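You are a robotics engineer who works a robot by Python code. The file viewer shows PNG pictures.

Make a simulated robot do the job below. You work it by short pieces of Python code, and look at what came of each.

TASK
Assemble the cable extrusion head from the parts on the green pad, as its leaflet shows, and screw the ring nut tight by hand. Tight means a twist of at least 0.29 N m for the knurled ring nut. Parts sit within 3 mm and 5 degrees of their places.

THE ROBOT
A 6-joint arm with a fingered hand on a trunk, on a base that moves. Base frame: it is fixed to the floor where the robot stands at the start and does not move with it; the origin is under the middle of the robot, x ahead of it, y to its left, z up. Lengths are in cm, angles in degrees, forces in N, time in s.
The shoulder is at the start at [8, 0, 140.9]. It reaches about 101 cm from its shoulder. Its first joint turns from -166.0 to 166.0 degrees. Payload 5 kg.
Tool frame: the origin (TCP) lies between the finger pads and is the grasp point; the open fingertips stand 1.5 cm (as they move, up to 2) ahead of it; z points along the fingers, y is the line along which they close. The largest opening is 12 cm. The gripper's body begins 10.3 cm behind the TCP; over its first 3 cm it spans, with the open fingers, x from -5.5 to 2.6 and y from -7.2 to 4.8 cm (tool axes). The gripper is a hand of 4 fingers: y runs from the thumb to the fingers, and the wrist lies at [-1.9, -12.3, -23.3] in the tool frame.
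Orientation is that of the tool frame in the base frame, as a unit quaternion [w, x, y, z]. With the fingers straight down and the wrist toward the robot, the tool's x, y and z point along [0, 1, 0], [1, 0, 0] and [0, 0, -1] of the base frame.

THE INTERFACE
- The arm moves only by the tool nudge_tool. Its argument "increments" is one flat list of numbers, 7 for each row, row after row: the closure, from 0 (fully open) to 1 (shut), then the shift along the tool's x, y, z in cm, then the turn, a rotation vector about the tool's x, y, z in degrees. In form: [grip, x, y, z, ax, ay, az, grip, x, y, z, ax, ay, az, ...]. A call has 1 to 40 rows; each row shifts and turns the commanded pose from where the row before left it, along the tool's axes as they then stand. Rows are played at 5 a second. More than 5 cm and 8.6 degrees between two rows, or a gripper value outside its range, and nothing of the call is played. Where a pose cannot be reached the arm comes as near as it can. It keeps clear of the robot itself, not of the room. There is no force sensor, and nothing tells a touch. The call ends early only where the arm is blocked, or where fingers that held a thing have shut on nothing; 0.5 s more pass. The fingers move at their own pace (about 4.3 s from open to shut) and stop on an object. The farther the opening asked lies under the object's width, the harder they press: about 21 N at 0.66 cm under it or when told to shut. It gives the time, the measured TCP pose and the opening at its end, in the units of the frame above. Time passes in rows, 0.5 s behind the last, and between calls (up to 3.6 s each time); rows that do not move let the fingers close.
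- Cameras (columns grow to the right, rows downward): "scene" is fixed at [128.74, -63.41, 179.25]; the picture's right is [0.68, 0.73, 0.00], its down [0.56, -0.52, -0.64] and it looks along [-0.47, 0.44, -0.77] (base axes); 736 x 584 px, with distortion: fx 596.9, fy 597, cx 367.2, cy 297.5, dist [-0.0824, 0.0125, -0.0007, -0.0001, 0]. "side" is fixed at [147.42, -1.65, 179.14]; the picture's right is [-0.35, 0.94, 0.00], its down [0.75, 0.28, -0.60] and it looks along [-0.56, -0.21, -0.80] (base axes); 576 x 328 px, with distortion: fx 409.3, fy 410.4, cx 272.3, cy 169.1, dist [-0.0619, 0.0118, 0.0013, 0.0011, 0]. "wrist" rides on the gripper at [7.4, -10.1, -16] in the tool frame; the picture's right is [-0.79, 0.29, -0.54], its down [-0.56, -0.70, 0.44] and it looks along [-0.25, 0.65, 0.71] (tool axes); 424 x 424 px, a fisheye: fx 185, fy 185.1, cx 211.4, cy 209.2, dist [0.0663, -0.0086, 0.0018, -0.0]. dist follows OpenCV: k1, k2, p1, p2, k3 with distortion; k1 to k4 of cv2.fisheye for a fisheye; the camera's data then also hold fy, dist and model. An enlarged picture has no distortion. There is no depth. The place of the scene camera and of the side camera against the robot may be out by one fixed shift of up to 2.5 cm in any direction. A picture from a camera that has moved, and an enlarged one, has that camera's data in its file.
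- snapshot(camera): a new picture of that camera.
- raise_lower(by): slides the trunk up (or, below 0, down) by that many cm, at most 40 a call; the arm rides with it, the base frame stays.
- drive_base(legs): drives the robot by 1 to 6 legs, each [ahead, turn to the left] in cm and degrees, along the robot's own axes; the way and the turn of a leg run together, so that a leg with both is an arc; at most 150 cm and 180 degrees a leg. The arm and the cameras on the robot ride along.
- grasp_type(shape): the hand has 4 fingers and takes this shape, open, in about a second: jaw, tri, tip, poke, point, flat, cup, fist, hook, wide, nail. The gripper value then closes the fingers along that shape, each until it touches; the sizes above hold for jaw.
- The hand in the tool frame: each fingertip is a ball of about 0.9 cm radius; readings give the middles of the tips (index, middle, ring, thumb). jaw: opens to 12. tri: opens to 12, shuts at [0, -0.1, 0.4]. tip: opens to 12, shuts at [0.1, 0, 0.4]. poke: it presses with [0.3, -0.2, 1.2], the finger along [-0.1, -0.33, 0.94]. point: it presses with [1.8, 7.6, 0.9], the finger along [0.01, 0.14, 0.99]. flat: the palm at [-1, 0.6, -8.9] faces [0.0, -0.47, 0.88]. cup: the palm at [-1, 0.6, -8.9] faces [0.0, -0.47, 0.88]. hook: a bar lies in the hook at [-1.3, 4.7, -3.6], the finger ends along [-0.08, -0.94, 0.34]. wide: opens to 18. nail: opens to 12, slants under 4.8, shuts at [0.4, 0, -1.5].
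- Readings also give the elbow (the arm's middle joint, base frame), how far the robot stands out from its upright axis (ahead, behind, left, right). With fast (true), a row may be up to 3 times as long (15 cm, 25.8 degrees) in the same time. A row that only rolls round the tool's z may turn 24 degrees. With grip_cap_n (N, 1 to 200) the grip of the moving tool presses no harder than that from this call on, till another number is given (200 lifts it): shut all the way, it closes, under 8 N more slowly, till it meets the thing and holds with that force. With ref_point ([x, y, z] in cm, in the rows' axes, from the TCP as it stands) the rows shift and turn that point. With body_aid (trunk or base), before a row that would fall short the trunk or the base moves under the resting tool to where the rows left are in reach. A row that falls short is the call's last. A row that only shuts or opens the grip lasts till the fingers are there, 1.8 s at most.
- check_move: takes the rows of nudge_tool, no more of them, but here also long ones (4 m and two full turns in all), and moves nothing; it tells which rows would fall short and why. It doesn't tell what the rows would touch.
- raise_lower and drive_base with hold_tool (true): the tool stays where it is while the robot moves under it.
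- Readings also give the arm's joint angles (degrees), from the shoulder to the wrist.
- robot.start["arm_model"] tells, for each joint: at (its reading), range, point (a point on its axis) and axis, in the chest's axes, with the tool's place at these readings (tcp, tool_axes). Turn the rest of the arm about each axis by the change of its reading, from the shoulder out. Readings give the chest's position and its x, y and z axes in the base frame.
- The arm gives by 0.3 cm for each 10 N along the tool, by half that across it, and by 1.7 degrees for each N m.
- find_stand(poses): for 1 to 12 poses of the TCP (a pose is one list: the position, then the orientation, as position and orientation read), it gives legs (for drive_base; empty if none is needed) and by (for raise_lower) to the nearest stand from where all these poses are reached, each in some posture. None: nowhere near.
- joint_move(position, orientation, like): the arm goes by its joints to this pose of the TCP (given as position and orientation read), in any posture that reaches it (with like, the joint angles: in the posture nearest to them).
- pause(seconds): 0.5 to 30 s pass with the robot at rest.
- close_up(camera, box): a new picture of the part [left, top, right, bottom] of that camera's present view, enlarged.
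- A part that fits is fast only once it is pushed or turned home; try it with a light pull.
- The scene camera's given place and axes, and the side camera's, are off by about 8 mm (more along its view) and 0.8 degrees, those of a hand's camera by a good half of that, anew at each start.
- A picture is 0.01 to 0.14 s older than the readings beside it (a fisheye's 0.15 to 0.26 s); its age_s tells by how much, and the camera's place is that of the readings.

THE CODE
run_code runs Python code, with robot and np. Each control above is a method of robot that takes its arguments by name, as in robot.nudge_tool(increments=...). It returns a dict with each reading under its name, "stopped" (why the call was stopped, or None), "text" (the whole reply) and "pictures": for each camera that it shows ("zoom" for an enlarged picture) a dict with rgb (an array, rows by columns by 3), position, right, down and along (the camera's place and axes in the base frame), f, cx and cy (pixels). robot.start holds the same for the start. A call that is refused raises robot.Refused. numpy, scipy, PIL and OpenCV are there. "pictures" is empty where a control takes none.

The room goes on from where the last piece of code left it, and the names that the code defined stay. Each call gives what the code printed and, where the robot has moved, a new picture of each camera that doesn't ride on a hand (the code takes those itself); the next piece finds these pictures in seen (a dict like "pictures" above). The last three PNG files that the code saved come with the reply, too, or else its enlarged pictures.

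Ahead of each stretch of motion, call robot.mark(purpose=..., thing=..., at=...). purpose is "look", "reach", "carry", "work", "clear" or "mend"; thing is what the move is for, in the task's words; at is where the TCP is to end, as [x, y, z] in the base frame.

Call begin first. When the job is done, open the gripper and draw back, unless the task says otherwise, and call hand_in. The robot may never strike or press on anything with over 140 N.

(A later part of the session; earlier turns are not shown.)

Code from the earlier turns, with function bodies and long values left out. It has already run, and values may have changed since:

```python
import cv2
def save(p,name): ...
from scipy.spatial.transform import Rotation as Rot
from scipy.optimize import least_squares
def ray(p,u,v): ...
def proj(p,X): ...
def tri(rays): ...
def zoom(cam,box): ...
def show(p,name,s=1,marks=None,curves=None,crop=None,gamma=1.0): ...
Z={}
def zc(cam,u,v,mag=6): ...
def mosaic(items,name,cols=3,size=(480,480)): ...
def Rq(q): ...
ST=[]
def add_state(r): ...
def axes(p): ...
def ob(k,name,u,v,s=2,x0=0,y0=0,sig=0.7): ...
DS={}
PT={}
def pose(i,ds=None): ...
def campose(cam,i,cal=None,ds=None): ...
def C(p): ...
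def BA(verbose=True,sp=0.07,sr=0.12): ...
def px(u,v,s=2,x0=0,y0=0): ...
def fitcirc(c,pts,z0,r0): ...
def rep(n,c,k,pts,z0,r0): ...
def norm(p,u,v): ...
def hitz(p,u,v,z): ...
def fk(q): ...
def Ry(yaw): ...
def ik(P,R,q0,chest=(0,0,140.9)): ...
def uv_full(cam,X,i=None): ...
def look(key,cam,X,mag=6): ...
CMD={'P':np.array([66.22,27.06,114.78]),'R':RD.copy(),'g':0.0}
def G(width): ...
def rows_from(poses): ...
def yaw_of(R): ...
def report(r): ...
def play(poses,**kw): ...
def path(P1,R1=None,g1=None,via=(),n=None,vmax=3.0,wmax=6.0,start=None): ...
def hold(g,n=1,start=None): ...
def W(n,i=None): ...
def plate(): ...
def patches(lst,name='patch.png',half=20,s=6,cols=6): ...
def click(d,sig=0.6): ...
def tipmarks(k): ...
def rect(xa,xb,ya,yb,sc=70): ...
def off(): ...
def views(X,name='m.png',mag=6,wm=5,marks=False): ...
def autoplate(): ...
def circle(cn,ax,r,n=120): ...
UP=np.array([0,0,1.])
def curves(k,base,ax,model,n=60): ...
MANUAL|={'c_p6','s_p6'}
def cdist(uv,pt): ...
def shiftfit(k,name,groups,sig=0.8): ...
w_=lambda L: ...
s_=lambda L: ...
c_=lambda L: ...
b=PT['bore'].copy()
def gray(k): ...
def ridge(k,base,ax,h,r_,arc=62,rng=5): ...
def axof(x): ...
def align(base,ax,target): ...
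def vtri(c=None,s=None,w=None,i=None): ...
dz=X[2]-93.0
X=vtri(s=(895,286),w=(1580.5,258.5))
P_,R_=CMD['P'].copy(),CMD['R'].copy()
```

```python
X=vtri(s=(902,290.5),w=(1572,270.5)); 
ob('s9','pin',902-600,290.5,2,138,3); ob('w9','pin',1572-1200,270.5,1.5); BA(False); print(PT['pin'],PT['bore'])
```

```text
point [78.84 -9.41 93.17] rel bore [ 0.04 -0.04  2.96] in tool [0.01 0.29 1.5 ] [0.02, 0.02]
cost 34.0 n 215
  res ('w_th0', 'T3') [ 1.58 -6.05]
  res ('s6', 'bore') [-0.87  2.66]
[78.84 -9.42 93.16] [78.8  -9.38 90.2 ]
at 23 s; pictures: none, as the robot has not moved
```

```python
t=PT['tiptop'].copy(); print(t,PT['padNR'])
Rt=Ry(24); tg=np.array([t[0],t[1],84.38])-Rt@np.array([-0.03,0.28,0])
robot.mark(purpose='reach',thing='brass tip',at=[float(v) for v in tg])
hov=tg+[0.13,0.03,2.0]
pp=path(hov,Rt,G(2.6),via=[CMD['P']+[-2,-1,5],hov+[1,0.5,14],hov+[0,0,7]])
print(np.array([np.r_[p[0],yaw_of(p[1])] for p in pp])); print(robot.check_move(increments=rows_from(pp))['text'])
r=play(pp)
lst=plate(); views(t-[0,0,1]); i=len(ST)-1
look(f'w{i}b','wrist',PT['pin'],7)
patches(lst+[(f'w{i}','tiptop'),(f'w{i}b','pin')])
```

```text
[ 60.07 -20.14  85.84] [ 59.1  -17.15  82.84]
[[ 78.74  -9.11  94.74 -59.5 ]
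 [ 78.48  -9.25  95.17 -58.04]
 [ 77.97  -9.53  95.76 -55.74]
 [ 77.19  -9.98  96.38 -52.68]
 [ 76.14 -10.59  96.95 -48.95]
 [ 74.88 -11.33  97.43 -44.66]
 [ 73.44 -12.18  97.78 -39.9 ]
 [ 71.86 -13.12  98.   -34.75]
 [ 70.19 -14.11  98.05 -29.33]
 [ 68.46 -15.14  97.9  -23.71]
 [ 66.73 -16.17  97.54 -18.  ]
 [ 65.05 -17.17  96.91 -12.29]
 [ 63.51 -18.09  95.99  -6.67]
 [ 62.2  -18.87  94.78  -1.24]
 [ 61.21 -19.45  93.34   3.9 ]
 [ 60.57 -19.83  91.81   8.67]
 [ 60.2  -20.04  90.33  12.96]
 [ 60.03 -20.14  89.01  16.68]
 [ 59.96 -20.18  87.91  19.74]
 [ 59.93 -20.19  87.08  22.04]
 [ 59.93 -20.2   86.56  23.5 ]
 [ 59.93 -20.2   86.38  24.  ]]
every row is in reach
fingertips at the last pose, as now bent (base frame): [[61.2, -18.4, 86.1], [62.1, -20.5, 86.0], [60.4, -23.5, 93.1], [57.9, -21.0, 86.2]]
state 10 t 28.0 stop None P [ 59.89 -20.16  86.44] dP [-0.04  0.04  0.06] dR [ 0.25 -0.03  0.08] yaw 24.08 w 2.72
   tips [[1.05, 2.3, 0.38], [-1.23, 2.19, 0.49], [-3.32, -0.77, -6.6], [0.02, -2.31, 0.3]] q [33.2, 17.4, 0.0, 90.0, 30.7, -85.9, -53.3] chest [0.03, 0.01, 140.9]
at 28 s; pictures: scene, side, m.png, patch.png
```

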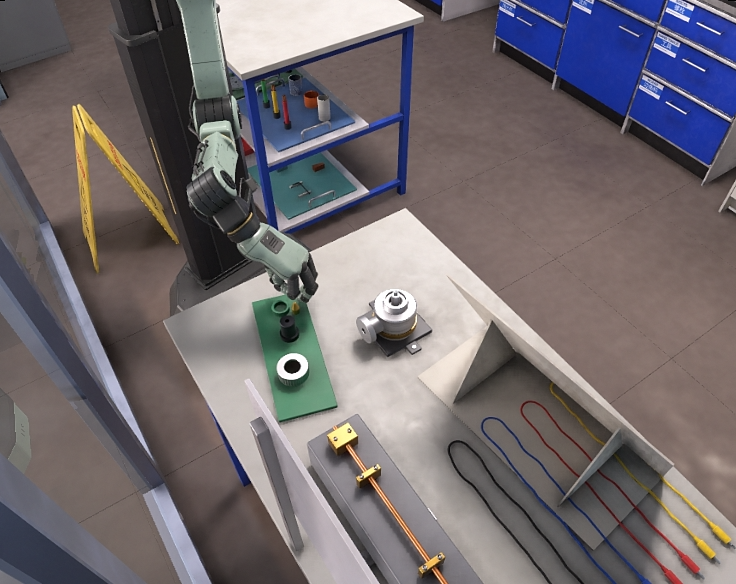

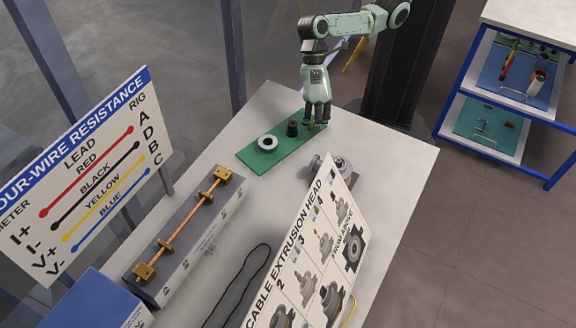

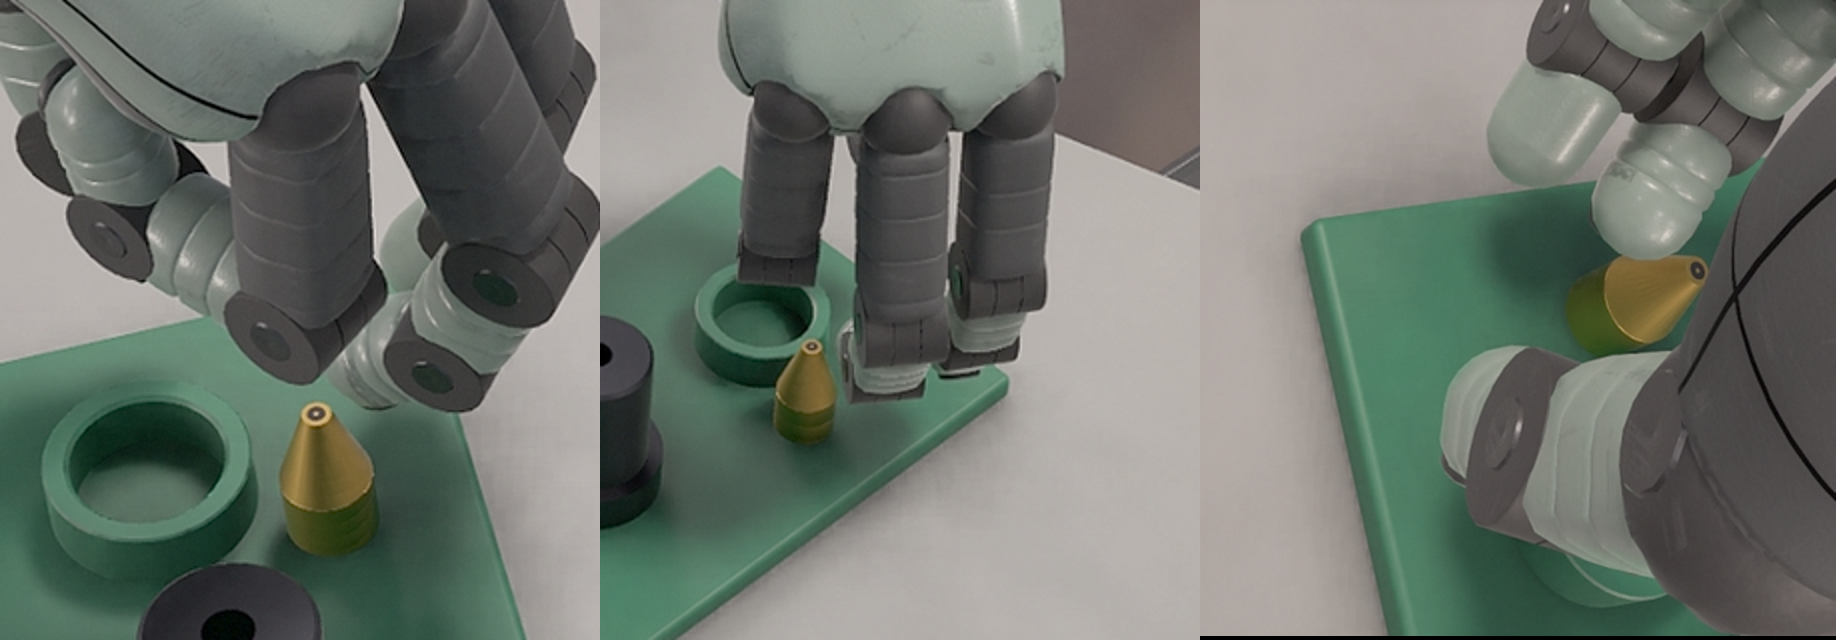

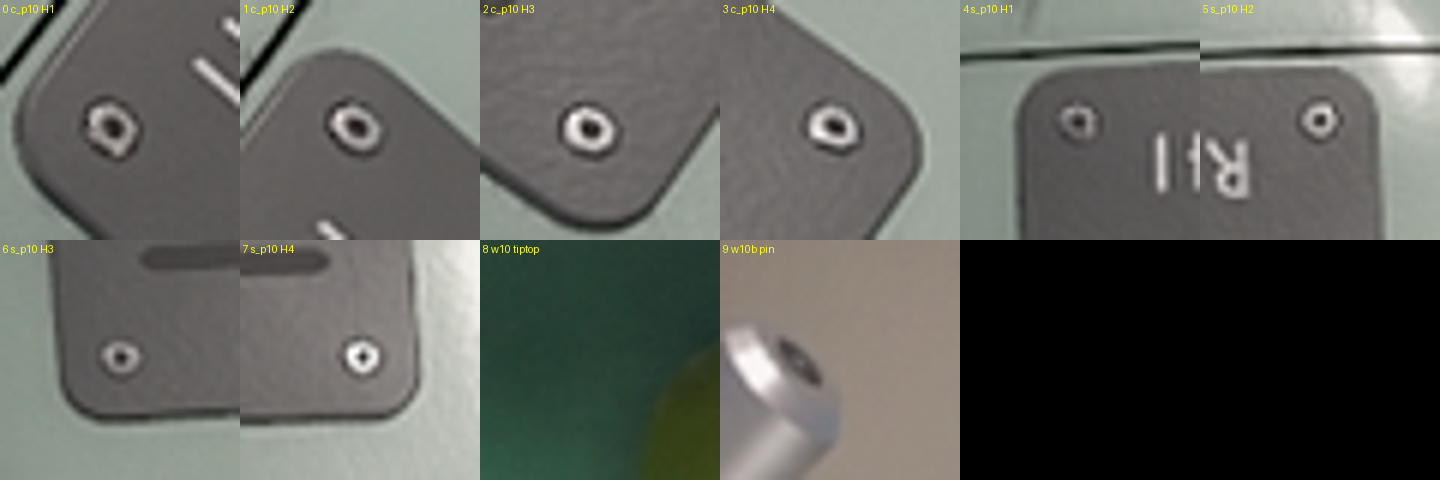

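```python
click({0:(113,128),1:(356,128),2:(590,130),3:(834,127),4:(1079,121),5:(1320,120),6:(121,357),7:(363,357),9:(799,362)}); MANUAL|={'c_p10','s_p10'}
ob('c10','tip2',317,413,2,218,132); ob('s10','tip2',812.5-600,346.5,2,138,3); ob('w10','tip2',1697.5-1200,270.5,1.5)
BA(False); t2=PT['tip2']; print(t2,t2-PT['tiptop'],off(),DS[10],PT['pin'])
P,R=pose(10); print('in tool',R.T@(t2-P))
look('c10b','scene',[66,-26,85],4.5); look('s10b','side',[66,-26,85],5); look('c10p','scene',PT['pin']);look('s10p','side',PT['pin'])
TIP=[(0,.25),(-1.65,.8),(-2.9,.8)]
its=[]
for k,s in (('c10b',1.3),('s10b',1.66)):
    its.append(show(Z[k],'tmp.jpg',s,gamma=.7,marks=[proj(C(k),PT[n]) for n in('tiptop','tip2','dietop','nuttop','padNR','padNL')],curves=curves(k,t2,UP,TIP)))
mosaic(its,'m.png',1,(960,760))
patches([('c10p','pin'),('s10p','pin')])
```

```text
cost 39.0 n 236
  res ('w_th0', 'T3') [ 1.94 -6.31]
  res ('s6', 'bore') [-0.91  2.58]
[ 62.59 -21.76  85.84] [ 2.53 -1.61 -0.01] [-0.02 -0.    0.06] [ 0.02 -0.04  0.    0.06 -0.11 -0.18] [78.81 -9.41 93.12]
in tool [-2.52  1.81  0.61]
at 28 s; pictures: m.png, patch.png
```

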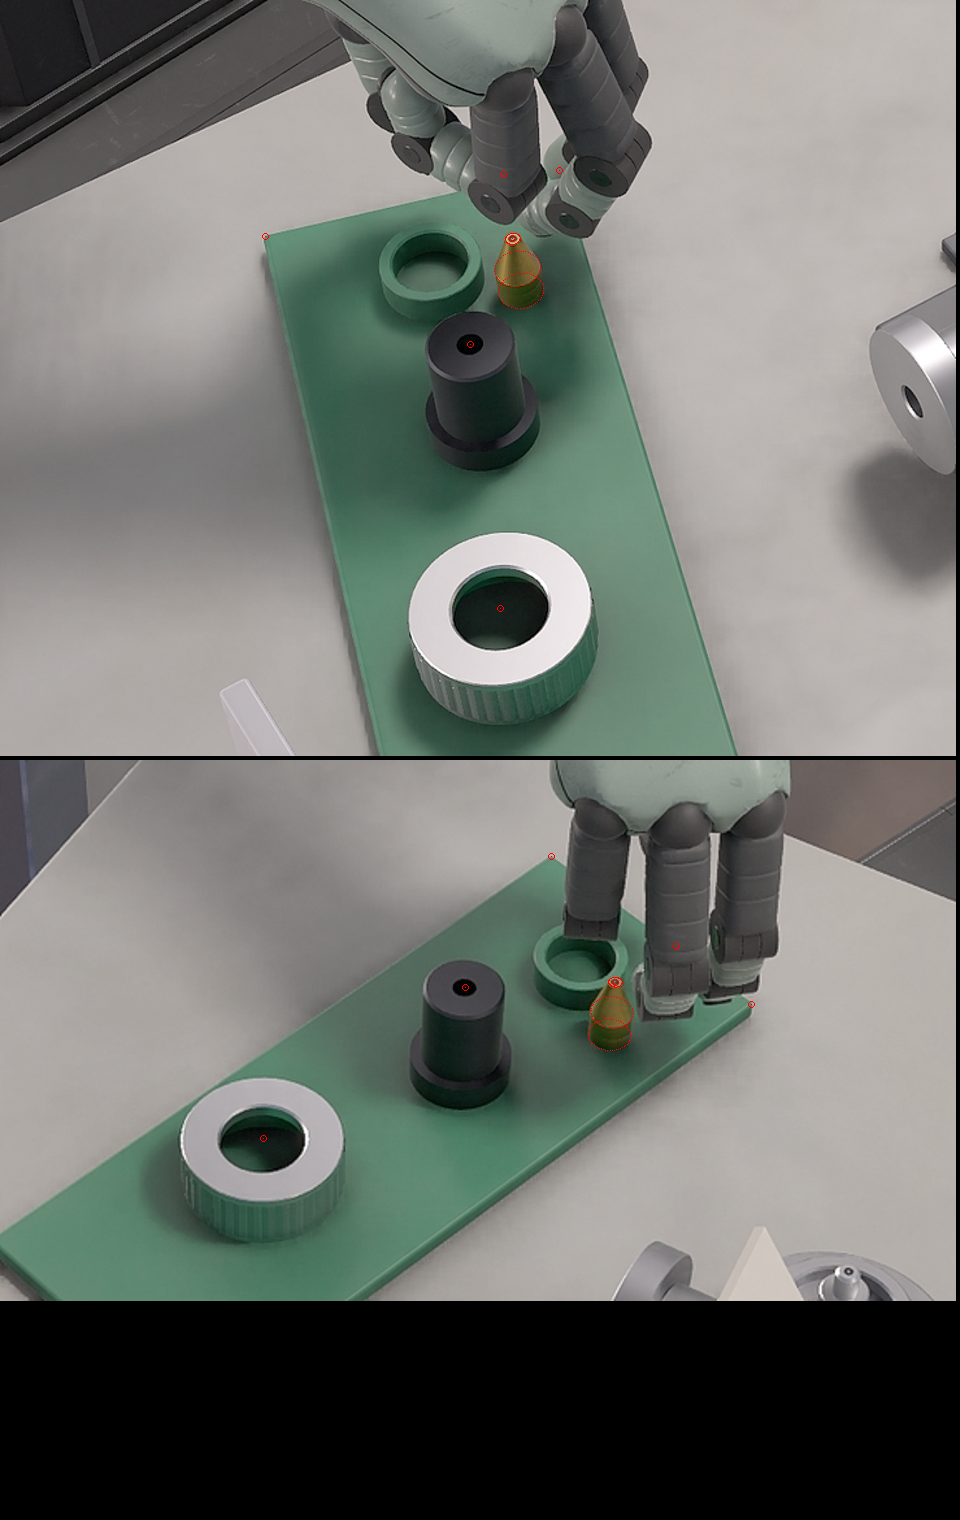

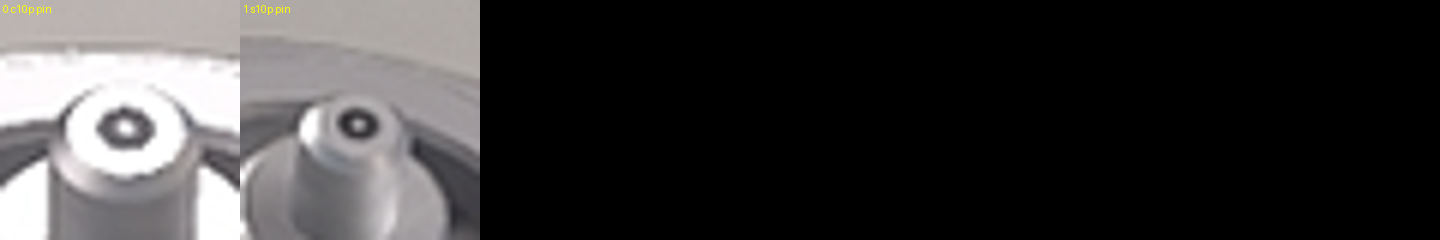

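```python
click({0:(126,128),1:(358,124)}); BA(False); print(PT['pin'],PT['bore'])
def onplane(k,u,v,xval):
    o,d=ray(C(k),u,v); P,R=pose(Z[k]['st']); o=R.T@(o-P); d=R.T@d; return o+d*(xval-o[0])/d[0]
for n,uv,xv in [('midDIP',(432,377),-2.25),('midPIP',(498,287),-2.5),('ringPIP',(267,342),-4.9),('ringDIP',(107,239),-4.5)]:
    print(n,onplane('c10',*px(*uv,2,218,132),xv))
# index joints, state 4 (opening 3.1) and state 6 (closed on the core)
vtri(s=(803,360),w=(1494,38),i=4); vtri(s=(883,266),w=(1593,47),i=6)
print('idxPIP4',onplane('s4',*px(775-600,288,2,138,3),2.1),'idxPIP6',onplane('s6',*px(853-600,193,2,138,3),2.1))
print('midPIP4',onplane('s4',*px(693-600,229,2,138,3),-0.3),'midPIP6',onplane('s6',*px(742-600,123,2,138,3),-0.3))
def onplz(k,u,v,yv):
    o,d=ray(C(k),u,v); P,R=pose(Z[k]['st']); o=R.T@(o-P); d=R.T@d; return o+d*(yv-o[1])/d[1]
print([onplz('s10',*px(u-600,v,2,138,3),y) for u,v,y in [(857,340,4.3),(947,340,4.3),(845,385,3.6),(925,385,3.6),(740,265,2.3),(820,265,2.3)]])
H=PT['coretop'];D=PT['dietop']
for yw in (-35,-30,-25,-20,-15,95,100,105):
    Rr=Ry(yw); print(yw,'holder',(Rr.T@(H-t2))[:2],'die',(Rr.T@(D-t2))[:2])
for dz in (0,-4,-8):
  for yw in (95,100,105):
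    print(dz,yw,ik(np.array([t2[0],t2[1],84.4]),Ry(yw),[34,40,0,55,35,-105,-115],(0,0,140.9+dz)),ik(np.array([t2[0],t2[1],88]),Ry(yw),[34,40,0,55,35,-105,-115],(0,0,140.9+dz))[0][5])
```

```text
cost 39.3 n 240
  res ('w_th0', 'T3') [ 1.93 -6.21]
  res ('s6', 'bore') [-0.92  2.58]
[78.82 -9.42 93.11] [78.79 -9.38 90.2 ]
midDIP [-2.25  4.04 -1.07]
midPIP [-2.5   5.72 -4.41]
ringPIP [-4.9   2.74 -4.34]
ringDIP [-4.5  -0.29 -5.14]
point [ 63.64 -25.23  90.31] rel bore [-15.15 -15.85   0.11] in tool [ 2.29  3.32 -1.34] [0.02, 0.02]
point [81.57 -9.6  98.48] rel bore [ 2.77 -0.22  8.28] in tool [ 2.27  1.92 -1.23] [0.04, 0.04]
idxPIP4 [ 2.1   4.13 -3.82] idxPIP6 [ 2.1   2.85 -3.66]
midPIP4 [-0.3   5.74 -3.8 ] midPIP6 [-0.3   4.58 -3.46]
[array([-1.88,  4.3 , -2.2 ]), array([ 0.41,  4.3 , -2.05]), array([-1.92,  3.6 ,  0.19]), array([0.15, 3.6 , 0.33]), array([-4.67,  2.3 , -3.02]), array([-2.64,  2.3 , -2.88])]
-35 holder [-3.03 -0.87] die [-1.65  5.82]
-30 holder [-2.94 -1.13] die [-2.15  5.66]
-25 holder [-2.83 -1.39] die [-2.63  5.45]
-20 holder [-2.7  -1.63] die [-3.1  5.2]
-15 holder [-2.54 -1.86] die [-3.54  4.91]
95 holder [ 2.61 -1.76] die [-3.4 -5. ]
100 holder [ 2.76 -1.52] die [-2.95 -5.28]
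105 holder [ 2.88 -1.28] die [-2.48 -5.52]
0 95 (array([  30.42,   52.04,   -0.  ,   25.3 ,   29.82,  -99.53, -126.27]), np.float64(0.0)) -108.06566004262609
0 100 (array([  29.75,   58.39,    0.  ,   11.92,   27.68,  -95.21, -133.38]), np.float64(0.12)) -108.0830715778081
0 105 (array([  29.03,   58.61,   -0.  ,   11.92,   25.82,  -96.65, -137.01]), np.float64(0.58)) -107.45168293360257
-4 95 (array([  30.42,   48.26,    0.  ,   39.84,   31.2 , -108.8 , -120.64]), np.float64(0.0)) -114.62117417430505
-4 100 (array([  29.75,   50.65,    0.  ,   35.07,   29.28, -108.93, -125.85]), np.float64(0.0)) -115.34868061746609
-4 105 (array([  29.04,   53.34,    0.  ,   29.62,   27.14, -108.51, -131.2 ]), np.float64(0.0)) -115.83278056267096
-8 95 (array([  30.42,   47.41,   -0.  ,   48.23,   32.82, -115.2 , -116.33]), np.float64(0.0)) -120.00048682653909
-8 100 (array([  29.75,   49.26,   -0.  ,   44.6 ,   30.97, -115.97, -121.44]), np.float64(0.0)) -121.0516929124759
-8 105 (array([  29.04,   51.13,    0.  ,   40.89,   28.91, -116.51, -126.6 ]), np.float64(0.0)) -121.94062204072327
at 28 s; pictures: none, as the robot has not moved
```

```python
t2=PT['tip2'].copy(); Rt=Ry(-37)
tg=np.array([t2[0],t2[1],84.35])-Rt@np.array([0.05,0.03,0])
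robot.mark(purpose='mend',thing='brass tip (found 3 cm from where it stood)',at=[float(v) for v in tg])
hov=np.array([tg[0]+.1,tg[1]+.03,90.2])
r=play(path(hov,Rt,G(7),via=[CMD['P']+[0,0,4]]))
r=robot.grasp_type(shape='tip'); CMD['g']=0.; add_state(r); report(r)
lst=plate(); views(t2+[0,0,2],mag=4,wm=4); i=len(ST)-1
patches(lst+[(f'w{i}','tip2'),(f's{i}','tip2'),(f'c{i}','tip2')])
```

```text
state 11 t 31.5 stop None P [ 62.51 -21.69  90.23] dP [-0.12  0.06  0.03] dR [ 0.26 -0.    0.23] yaw -36.77 w 6.73
   tips [[1.15, 4.29, 0.44], [-1.08, 4.21, 0.39], [-3.32, -0.77, -6.6], [-0.03, -4.43, 0.31]] q [20.1, 14.6, 0.0, 100.7, -10.0, -79.8, 15.3] chest [0.03, -0.0, 140.9]
t 32.4 stop None P [ 62.53 -21.7   90.23] dP [-0.1   0.05  0.03] dR [ 0.1   0.05 -0.28] yaw -37.28 w 11.3
   tips [[0.13, 6.68, 0.26], [-1.12, -0.53, -5.06], [-3.32, -0.77, -6.6], [-0.07, -7.01, 0.11]] q [20.0, 14.6, 0.0, 100.7, -10.4, -79.8, 15.8] chest [0.04, 0.01, 140.9]
at 33 s; pictures: scene, side, m.png, patch.png
```

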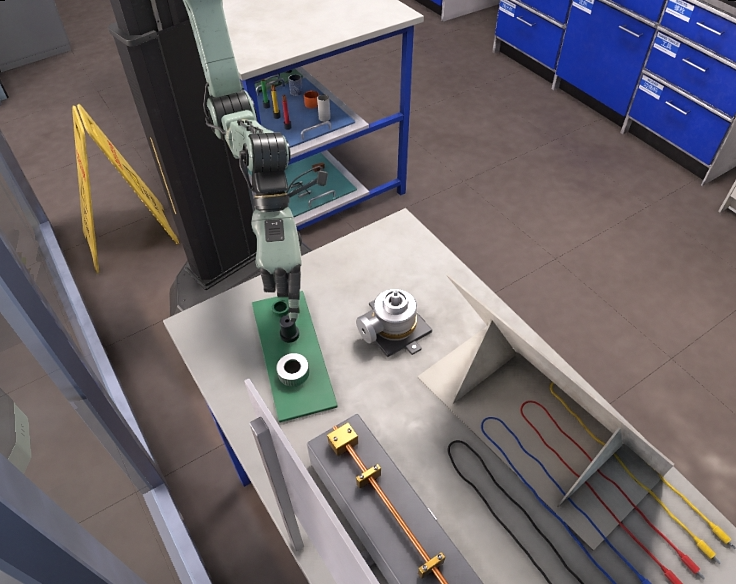

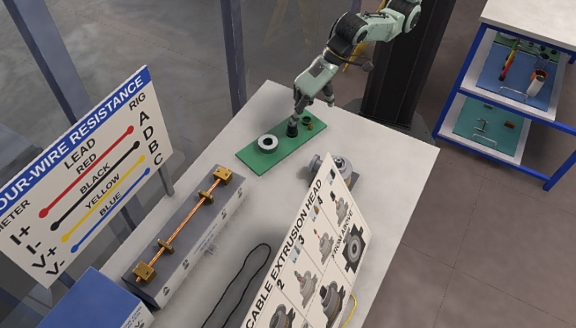

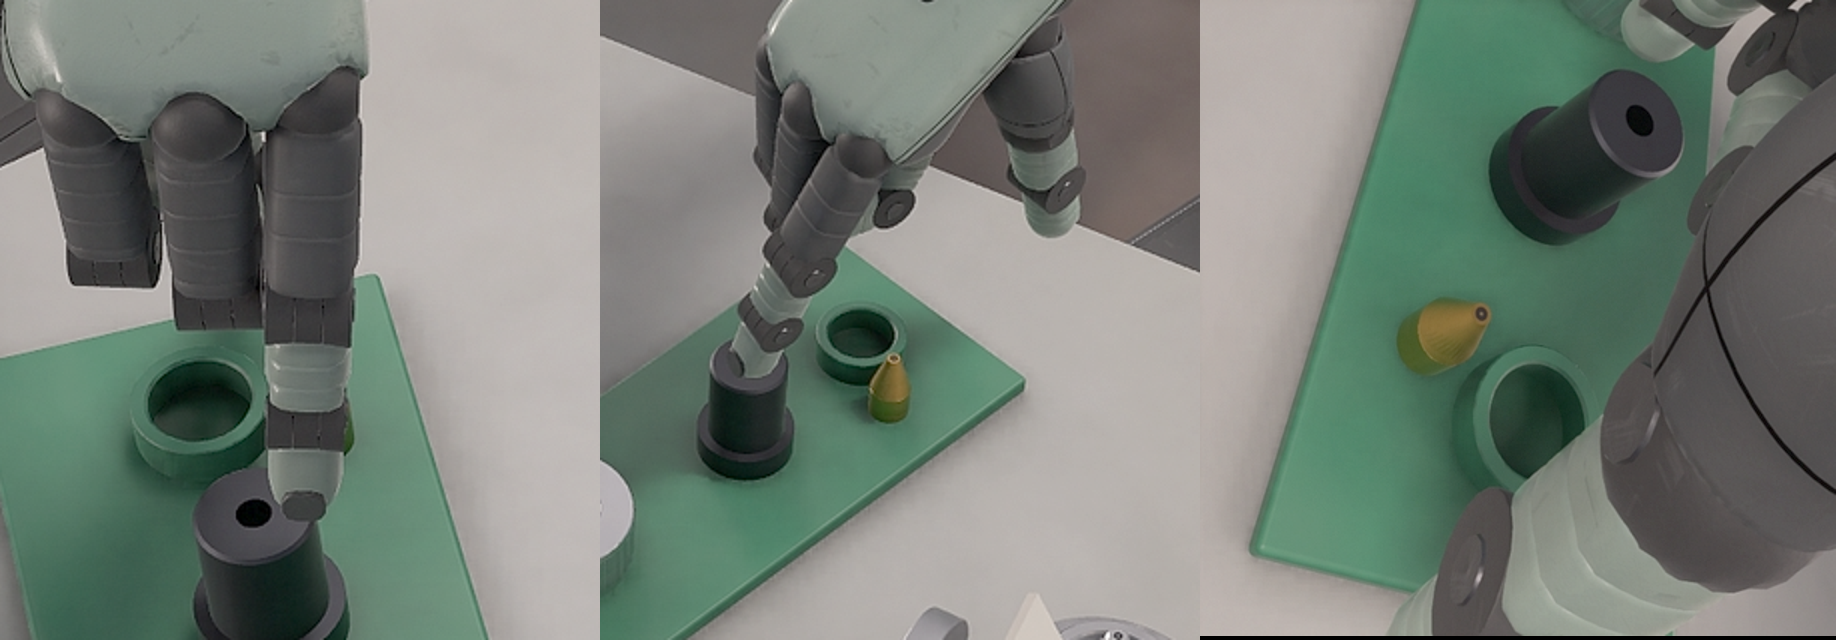

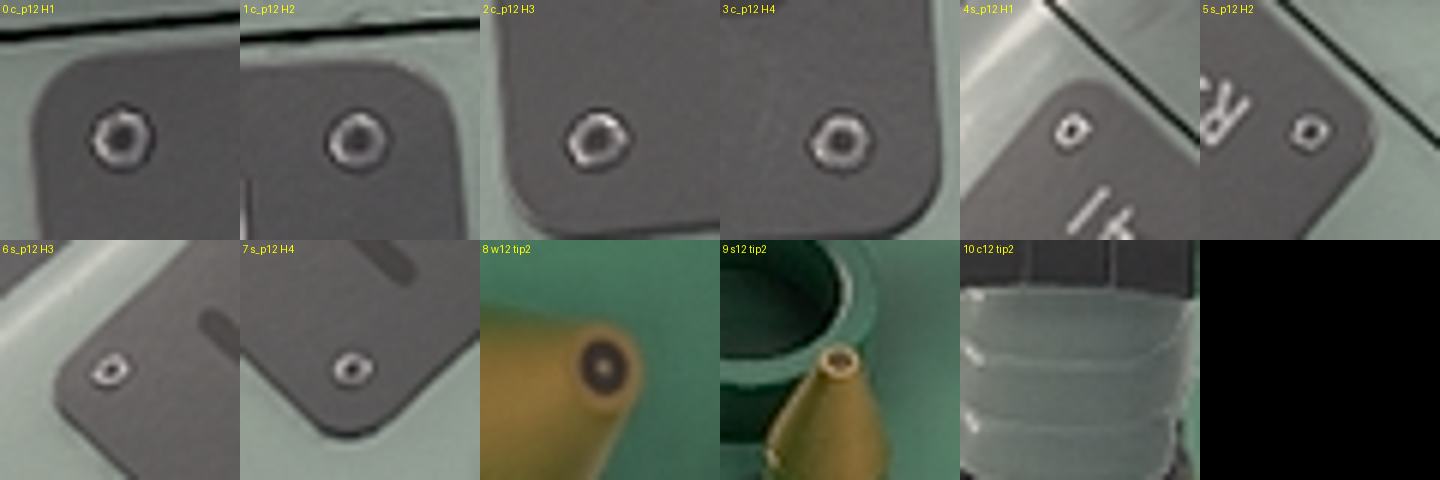

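```python
click({0:(122,138),1:(358,141),2:(598,141),3:(842,143),4:(1072,130),5:(1310,132),6:(111,370),7:(353,369),8:(604,368),9:(840,361)}); MANUAL|={'c_p12','s_p12'}
ob('w12','dietop',1640-1200,120,1.5)
BA(False); t2=PT['tip2'].copy(); print(t2,off())
print('midPIP',onplane('w12',*px(1757-1200,52,1.5),-0.15),'midDIP',onplane('s12',*px(894-600,208,2,138,3),-0.15))
print([onplz('c12',*px(u,v,2,218,132),y) for u,v,y in [(175,328,2.5),(262,328,2.5),(70,286,2),(155,286,2)]])
print(onplane('s12',*px(764-600,218,2,138,3),-2.2))
for yw in (-40,-35,-30,-27,-25):
    Rr=Ry(yw); print(yw,'holder',(Rr.T@(PT['coretop']-t2))[:2],'die',(Rr.T@(PT['dietop']-t2))[:2])
```

```text
cost 40.4 n 262
  res ('w_th0', 'T3') [ 1.89 -6.03]
  res ('s6', 'bore') [-0.92  2.54]
[ 62.58 -21.75  85.85] [-0.08  0.02 -0.02]
midPIP [-0.15  3.47 -3.94] midDIP [-0.15  0.68 -3.92]
[array([-2.89,  2.5 , -0.63]), array([-0.81,  2.5 , -0.34]), array([-5.24,  2.  , -1.94]), array([-3.23,  2.  , -1.67])]
[-2.2   5.06 -4.01]
-40 holder [-3.08 -0.6 ] die [-1.13  5.95]
-35 holder [-3.02 -0.87] die [-1.64  5.83]
-30 holder [-2.93 -1.13] die [-2.14  5.67]
-27 holder [-2.87 -1.28] die [-2.44  5.55]
-25 holder [-2.82 -1.38] die [-2.63  5.46]
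at 33 s; pictures: none, as the robot has not moved
```

```python
def Rl(yaw,roll): return Ry(yaw)@Rot.from_euler('y',-roll,degrees=True).as_matrix()
def cylpts(x0,x1,y,z,r_): return np.array([[xx,y+r_*np.cos(a),z+r_*np.sin(a)] for xx in np.linspace(x0,x1,8) for a in np.linspace(0,6.28,30)])
def dcyl(X,c,r_,top):
    a=np.linalg.norm(X[:,:2]-c[:2],axis=1)-r_; h=X[:,2]-top
    return np.where((a<0)&(h<0),np.maximum(a,h),np.hypot(np.clip(a,0,None),np.clip(h,0,None))).min()
Rt=Rl(-29,18); print(Ry(-29).T@Rt@[0,0,-1])
tg=np.array([t2[0],t2[1],83.98])-Rt@np.array([0.05,0.03,0.35])
for n,Xp in [('midPIP',cylpts(-2.5,-.2,3.85,-3.9,1.15)),('ringPIP',cylpts(-4.9,-2.8,2.8,-4.3,1.1)),('idxPIP',cylpts(-.3,1.9,4.2,-3.8,1.1)),('idxDIP',cylpts(-.7,1.5,3.3,-1.3,1))]:
    print(n,dcyl(Xp@Rt.T+tg,PT['dietop'],1.5,87.62))
print('thumb-holder',dcyl(np.array([[0,-1.5,.3],[0,-2.3,.3]])@Rt.T+tg,PT['coretop'],1.8,84.14)-1)
robot.mark(purpose='reach',thing='brass tip',at=[float(v) for v in tg])
o_=np.array([-0.09,0.02,0.02])
p1=path(np.r_[(tg-o_)[:2],89.2],Rt,G(4.2),n=14)
p2=[(p,R_,G(max(2.8,4.2-.5*(k+1)))) for k,(p,R_,g) in enumerate(path(tg-o_+[0,0,1.0],n=8,start=p1[-1]))]
r=play(p1+p2)
lst=plate(); views(t2-[0,0,1]); i=len(ST)-1
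patches(lst+[(f'w{i}','tip2'),(f's{i}','tip2'),(f'c{i}','tip2')])
```

```text
[ 0.31  0.   -0.95]
midPIP 0.22407061883438467
ringPIP 1.151281150804917
idxPIP 1.5242921710371617
idxDIP 0.8957503277020922
thumb-holder 0.10073610320223847
state 13 t 37.5 stop None P [ 62.67 -21.7   85.4 ] dP [-0.    0.01  0.09] dR [ 0.33 -0.06 -0.2 ] yaw -29.19 w 2.68
   tips [[0.16, 2.31, 0.45], [-1.09, -0.41, -5.47], [-3.32, -0.81, -6.52], [0.02, -2.4, 0.38]] q [13.5, 14.7, 0.0, 91.4, -24.2, -73.8, 9.6] chest [0.04, 0.01, 140.9]
at 38 s; pictures: scene, side, m.png, patch.png
```

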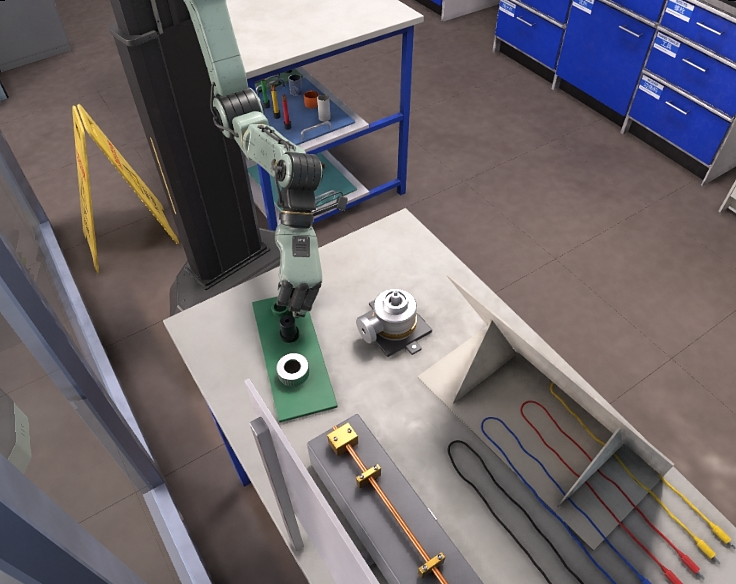

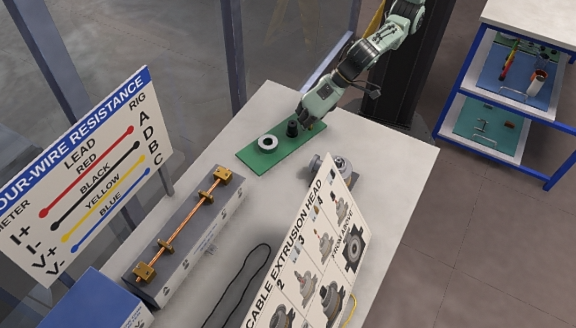

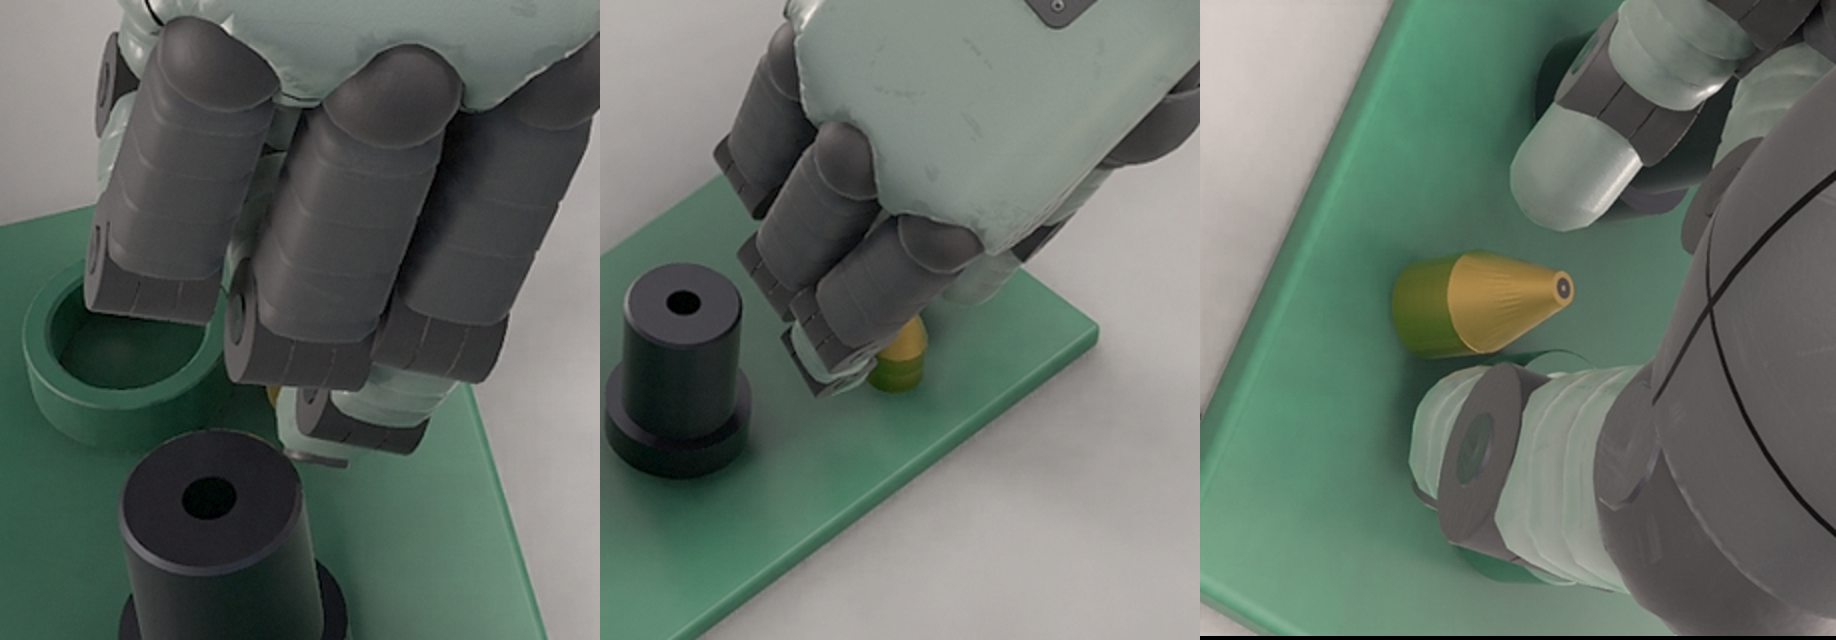

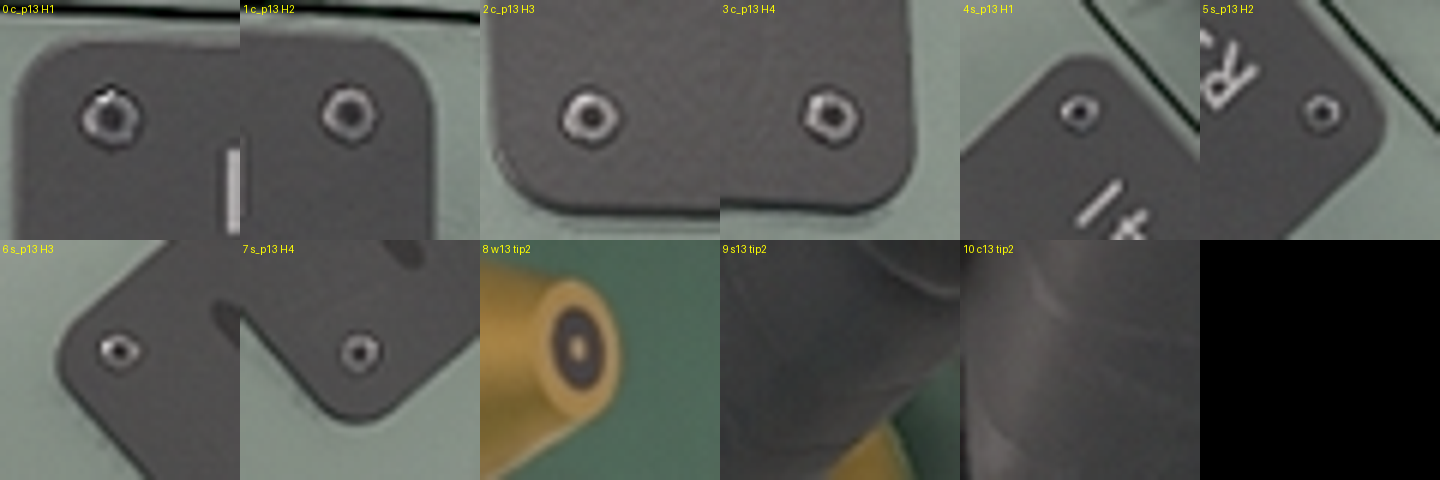

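```python
click({0:(111,118),1:(349,114),2:(591,117),3:(832,117),4:(1080,111),5:(1322,112),6:(119,351),7:(360,353),8:(578,348)}); MANUAL|={'c_p13','s_p13'}
BA(False); t2=PT['tip2'].copy(); print(t2,off(),PT['padNR'])
tg=np.array([t2[0],t2[1],83.96])-Rt@np.array([0.05,0.0,0.38])
pp=path(tg-off(),Rt,G(2.4),n=4)
r=play(pp+hold(1.0,2,pp[-1]),grip_cap_n=10)
autoplate(); BA(False); print(off()); views(t2-[0,0,1])
```

```text
cost 42.2 n 280
  res ('w_th0', 'T3') [ 1.88 -6.25]
  res ('s6', 'bore') [-0.89  2.48]
[ 62.59 -21.75  85.82] [-0.04 -0.03  0.14] [ 59.1  -17.15  82.85]
state 14 t 40.4 stop None P [ 62.66 -21.87  84.41] dP [-0.01 -0.22  0.21] dR [-0.26 -0.41 -0.11] yaw -29.19 w 0.85
   tips [[0.18, 1.66, 0.64], [-1.07, -0.43, -6.55], [-3.29, -0.74, -7.35], [0.04, -1.27, 0.37]] q [13.4, 14.4, 0.0, 90.1, -25.0, -71.7, 10.6] chest [0.02, 0.02, 140.9]
cH1:0.74(1.7,-2.4) cH2:0.85(1.8,-1.7) cH3:0.86(1.3,-2.2) cH4:0.92(2.1,-2.1) sH1:0.88(-0.2,-1.1) sH2:0.74(0.3,-0.9) sH3:0.80(-0.3,-0.9) sH4:0.84(0.2,-0.8)
cost 44.3 n 296
  res ('w_th0', 'T3') [ 1.84 -6.32]
  res ('s6', 'bore') [-0.89  2.48]
[ 0.05 -0.2   0.31]
at 40 s; pictures: scene, side, m.png
```

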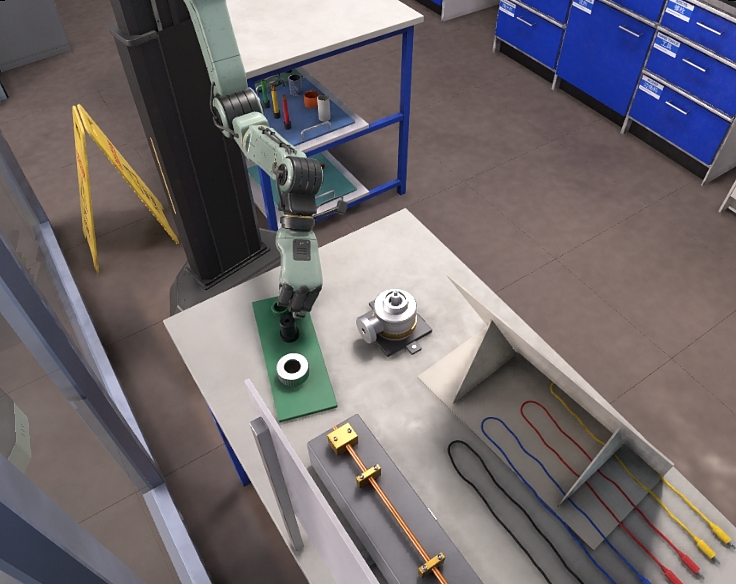

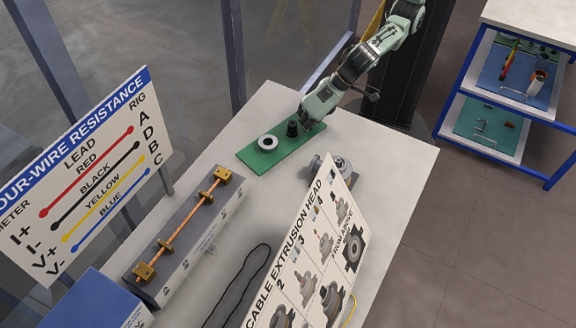

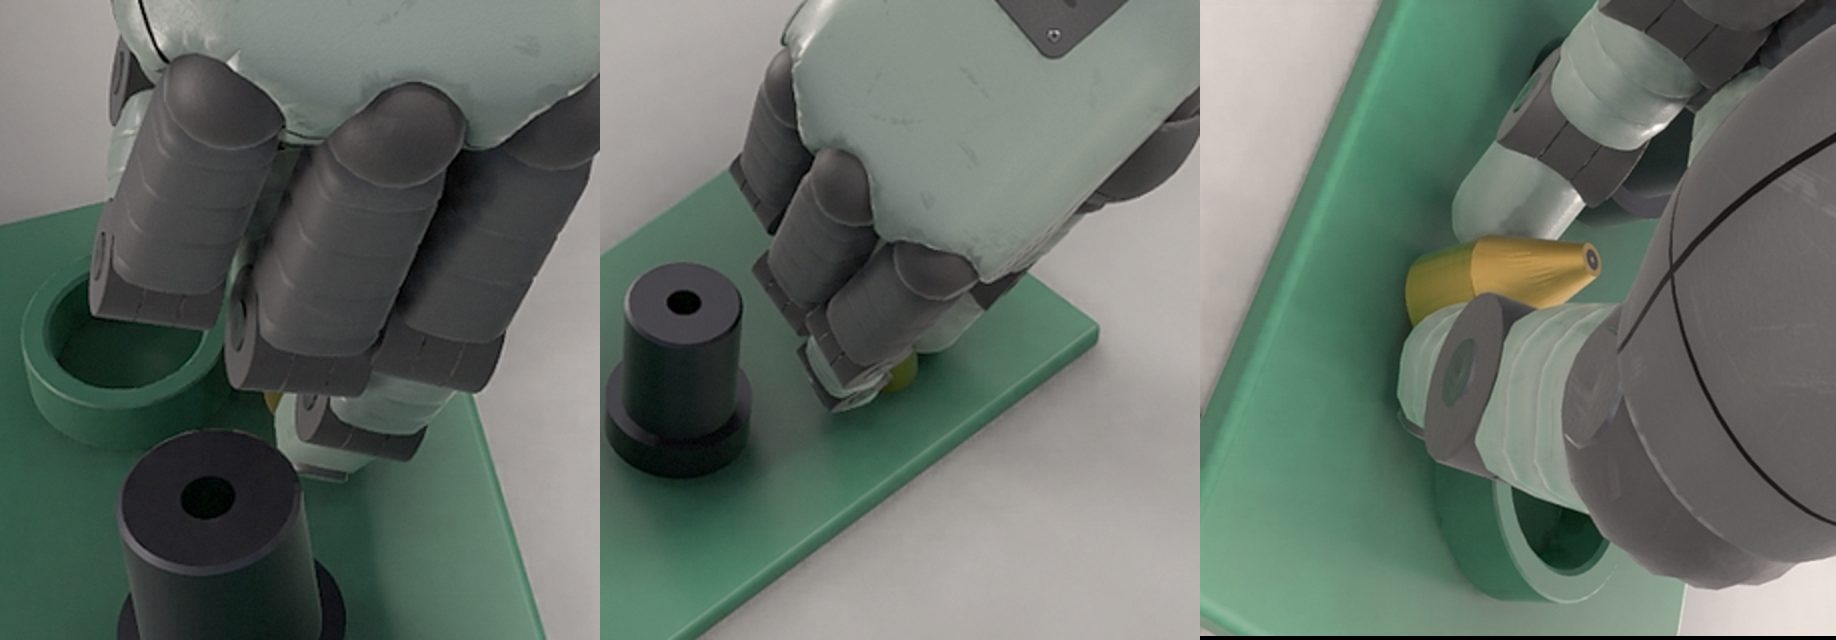

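```python
pin=PT['pin'].copy()
robot.mark(purpose='carry',thing='brass tip',at=[float(pin[0]),float(pin[1]),93.7])
r=play(path(CMD['P']+[0,0,2.2],n=6))
autoplate(); BA(False); print(off()); views(pose(len(ST)-1)[0],wm=8)
```

```text
state 15 t 42.0 stop None P [ 62.55 -21.81  86.34] dP [-0.12 -0.16 -0.06] dR [ 0.02  0.04 -0.04] yaw -29.03 w 0.93
   tips [[0.18, 1.63, 0.46], [-1.12, -0.29, -6.69], [-3.25, -0.68, -7.64], [0.03, -1.36, 0.33]] q [13.4, 14.9, 0.0, 92.7, -24.5, -75.0, 9.1] chest [0.05, 0.01, 140.9]
cH1:0.93(3.2,-0.8) cH2:0.87(3.2,-0.8) cH3:0.90(3.9,-0.7) cH4:0.88(3.3,-0.1) sH1:0.91(1.8,0.2) sH2:0.78(0.9,0.7) sH3:0.92(1.2,1.1) sH4:0.77(1.2,0.7)
cost 45.8 n 312
  res ('w_th0', 'T3') [ 1.79 -6.34]
  res ('s6', 'bore') [-0.87  2.46]
[-0.06 -0.1  -0.03]
at 42 s; pictures: scene, side, m.png
```

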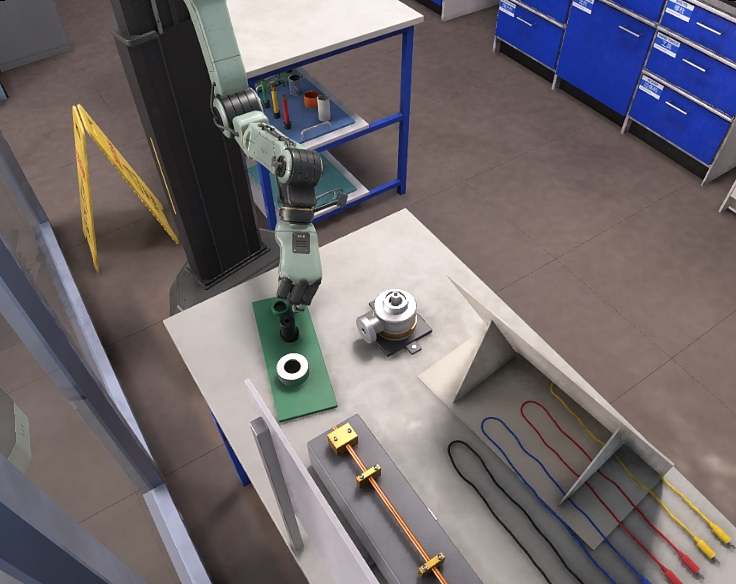

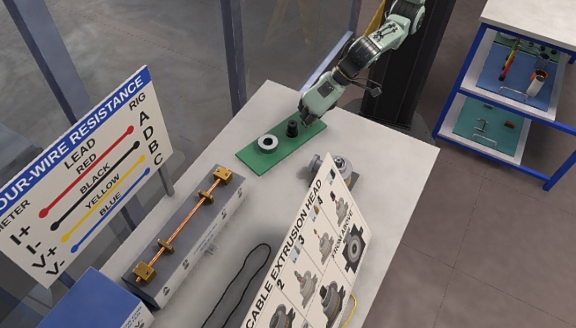

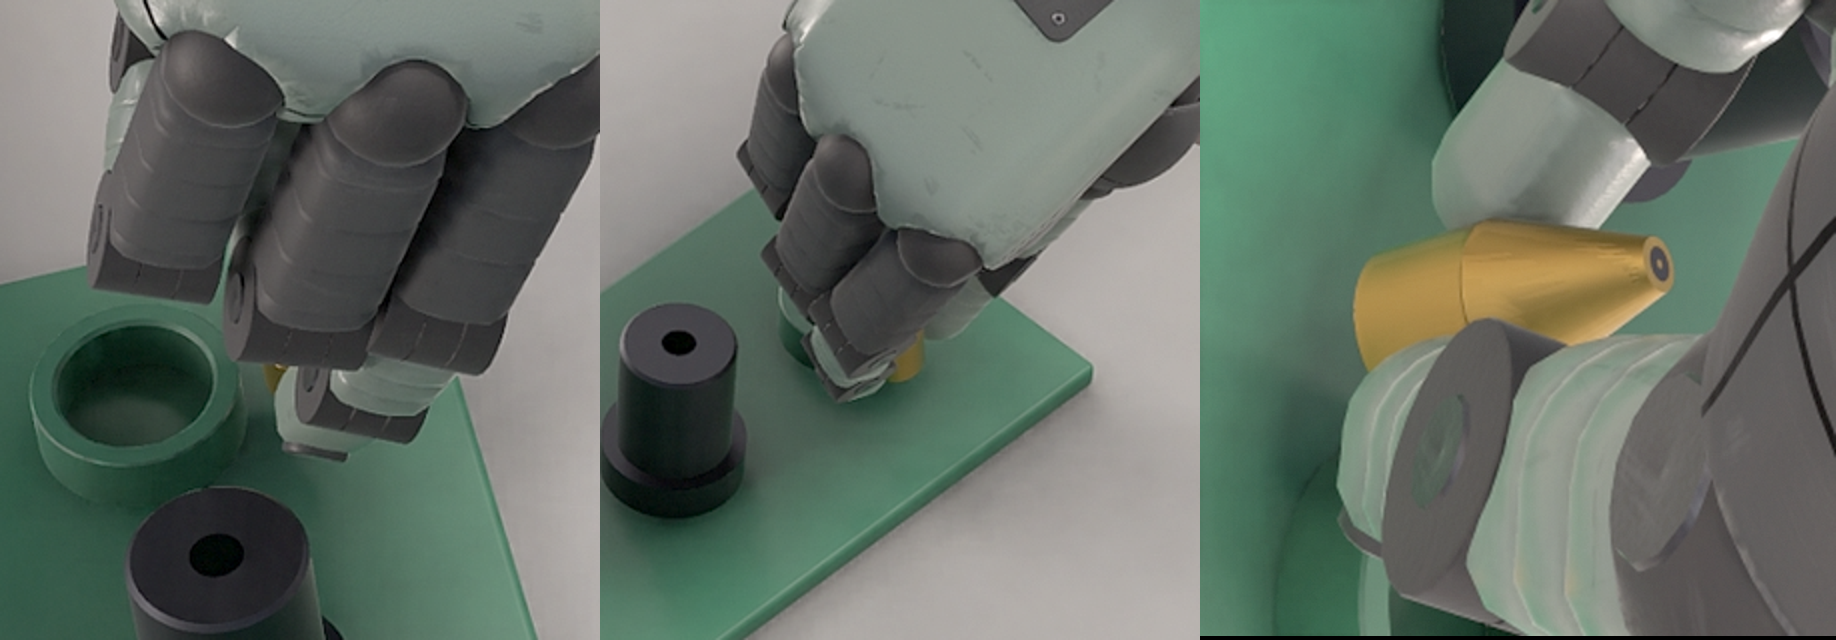

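```python
def V(L,i=None):
    i=len(ST)-1 if i is None else i; out=[]
    for u,v in L:
        out.append((f'c{i}',np.array(px(u,v,2,218,132))) if u<600 else ((f's{i}',np.array(px(u-600,v,2,138,3))) if u<1200 else (f'w{i}',np.array(px(u-1200,v,1.5)))))
    return out
def resid(base,a,feat):
    r_=[]
    for kind,par,pts in feat:
        for k,q in pts:
            p=C(k)
            if kind=='pt': r_+=list(2*(proj(p,base+a*par)-q))
            elif kind=='circ': r_.append(cdist(proj(p,circle(base+a*par[0],a,par[1])),q))
            else:
                uv=np.vstack([proj(p,circle(base+a*h,a,rr)) for h,rr in par]); hl=cv2.convexHull(uv.astype(np.float32),returnPoints=False)[:,0]; r_.append(cdist(uv[hl],q))
    return r_
def fitpose(feat,x0,prior=None):
    S=least_squares(lambda x:resid(x[:3],axof(x),feat)+(prior(x) if prior else []),x0,diff_step=None)
    sd=np.sqrt(np.diag(np.linalg.pinv(S.jac.T@S.jac))); x=S.x
    print('base',x[:3],'tilt',np.degrees(np.arctan(x[3:5])),'sd',sd[:3],np.degrees(sd[3:5]),'\n res',S.fun); return x
def f13(m):
    return resid(t2+[0,0,-3]+np.r_[m[4:6],0],UP,[('pt',3,V([(1563.5,288)],13)),('circ',(m[0],m[2]),V([(1448,300),(1456,262),(1458,335),(1480,352)],13)),('sil',[(m[1],m[2]),(m[0],m[2]),(3,m[3])],V([(1392,305),(1402,272),(1405,345),(1440,257),(1520,259),(1530,327),(1450,355)],13))])
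S=least_squares(f13,[1.3,0.1,.8,.25,0,0]); print(S.x,S.fun); hr,hb,rc,rt=S.x[:4]
SIL=[(hb,rc),(hr,rc),(3,rt)]
P,R=pose(15); mid=(W('T0')+W('T3'))/2
x=fitpose([('pt',3,V([(1659,263.5)])),('circ',(hr,rc),V([(1461,280),(1473,230),(1467,318)])),('sil',SIL,V([(1354,310),(1362,272),(1363,358),(1420,241),(1570,228),(1630,322),(924,350),(905,381)]))],np.r_[mid-[0,0,1.1],0,0],
  prior=lambda x:list(np.cross(mid-x[:3],axof(x))/0.1))
print('in tool',R.T@(x[:3]-P),R.T@axof(x))
```

```text
[ 1.34  0.13  0.78  0.26 -0.02  0.01] [-0.01 -0.05 -0.58  0.26  0.21  0.69 -0.03  0.12 -0.06  0.36 -0.49  0.47  0.3 ]
base [ 62.53 -21.76  84.8 ] tilt [ 6.53 -6.88] sd [0.02 0.03 0.04] [0.42 0.89] 
 res [ 1.26  0.33 -0.88  0.34 -1.25 -0.28  0.06  0.19 -0.12 -0.02 -1.92 -0.35 -0.96  0.62 -0.52 -0.13]
in tool [ 0.45 -0.06  1.51] [-0.35  0.16 -0.92]
at 42 s; pictures: none, as the robot has not moved
```

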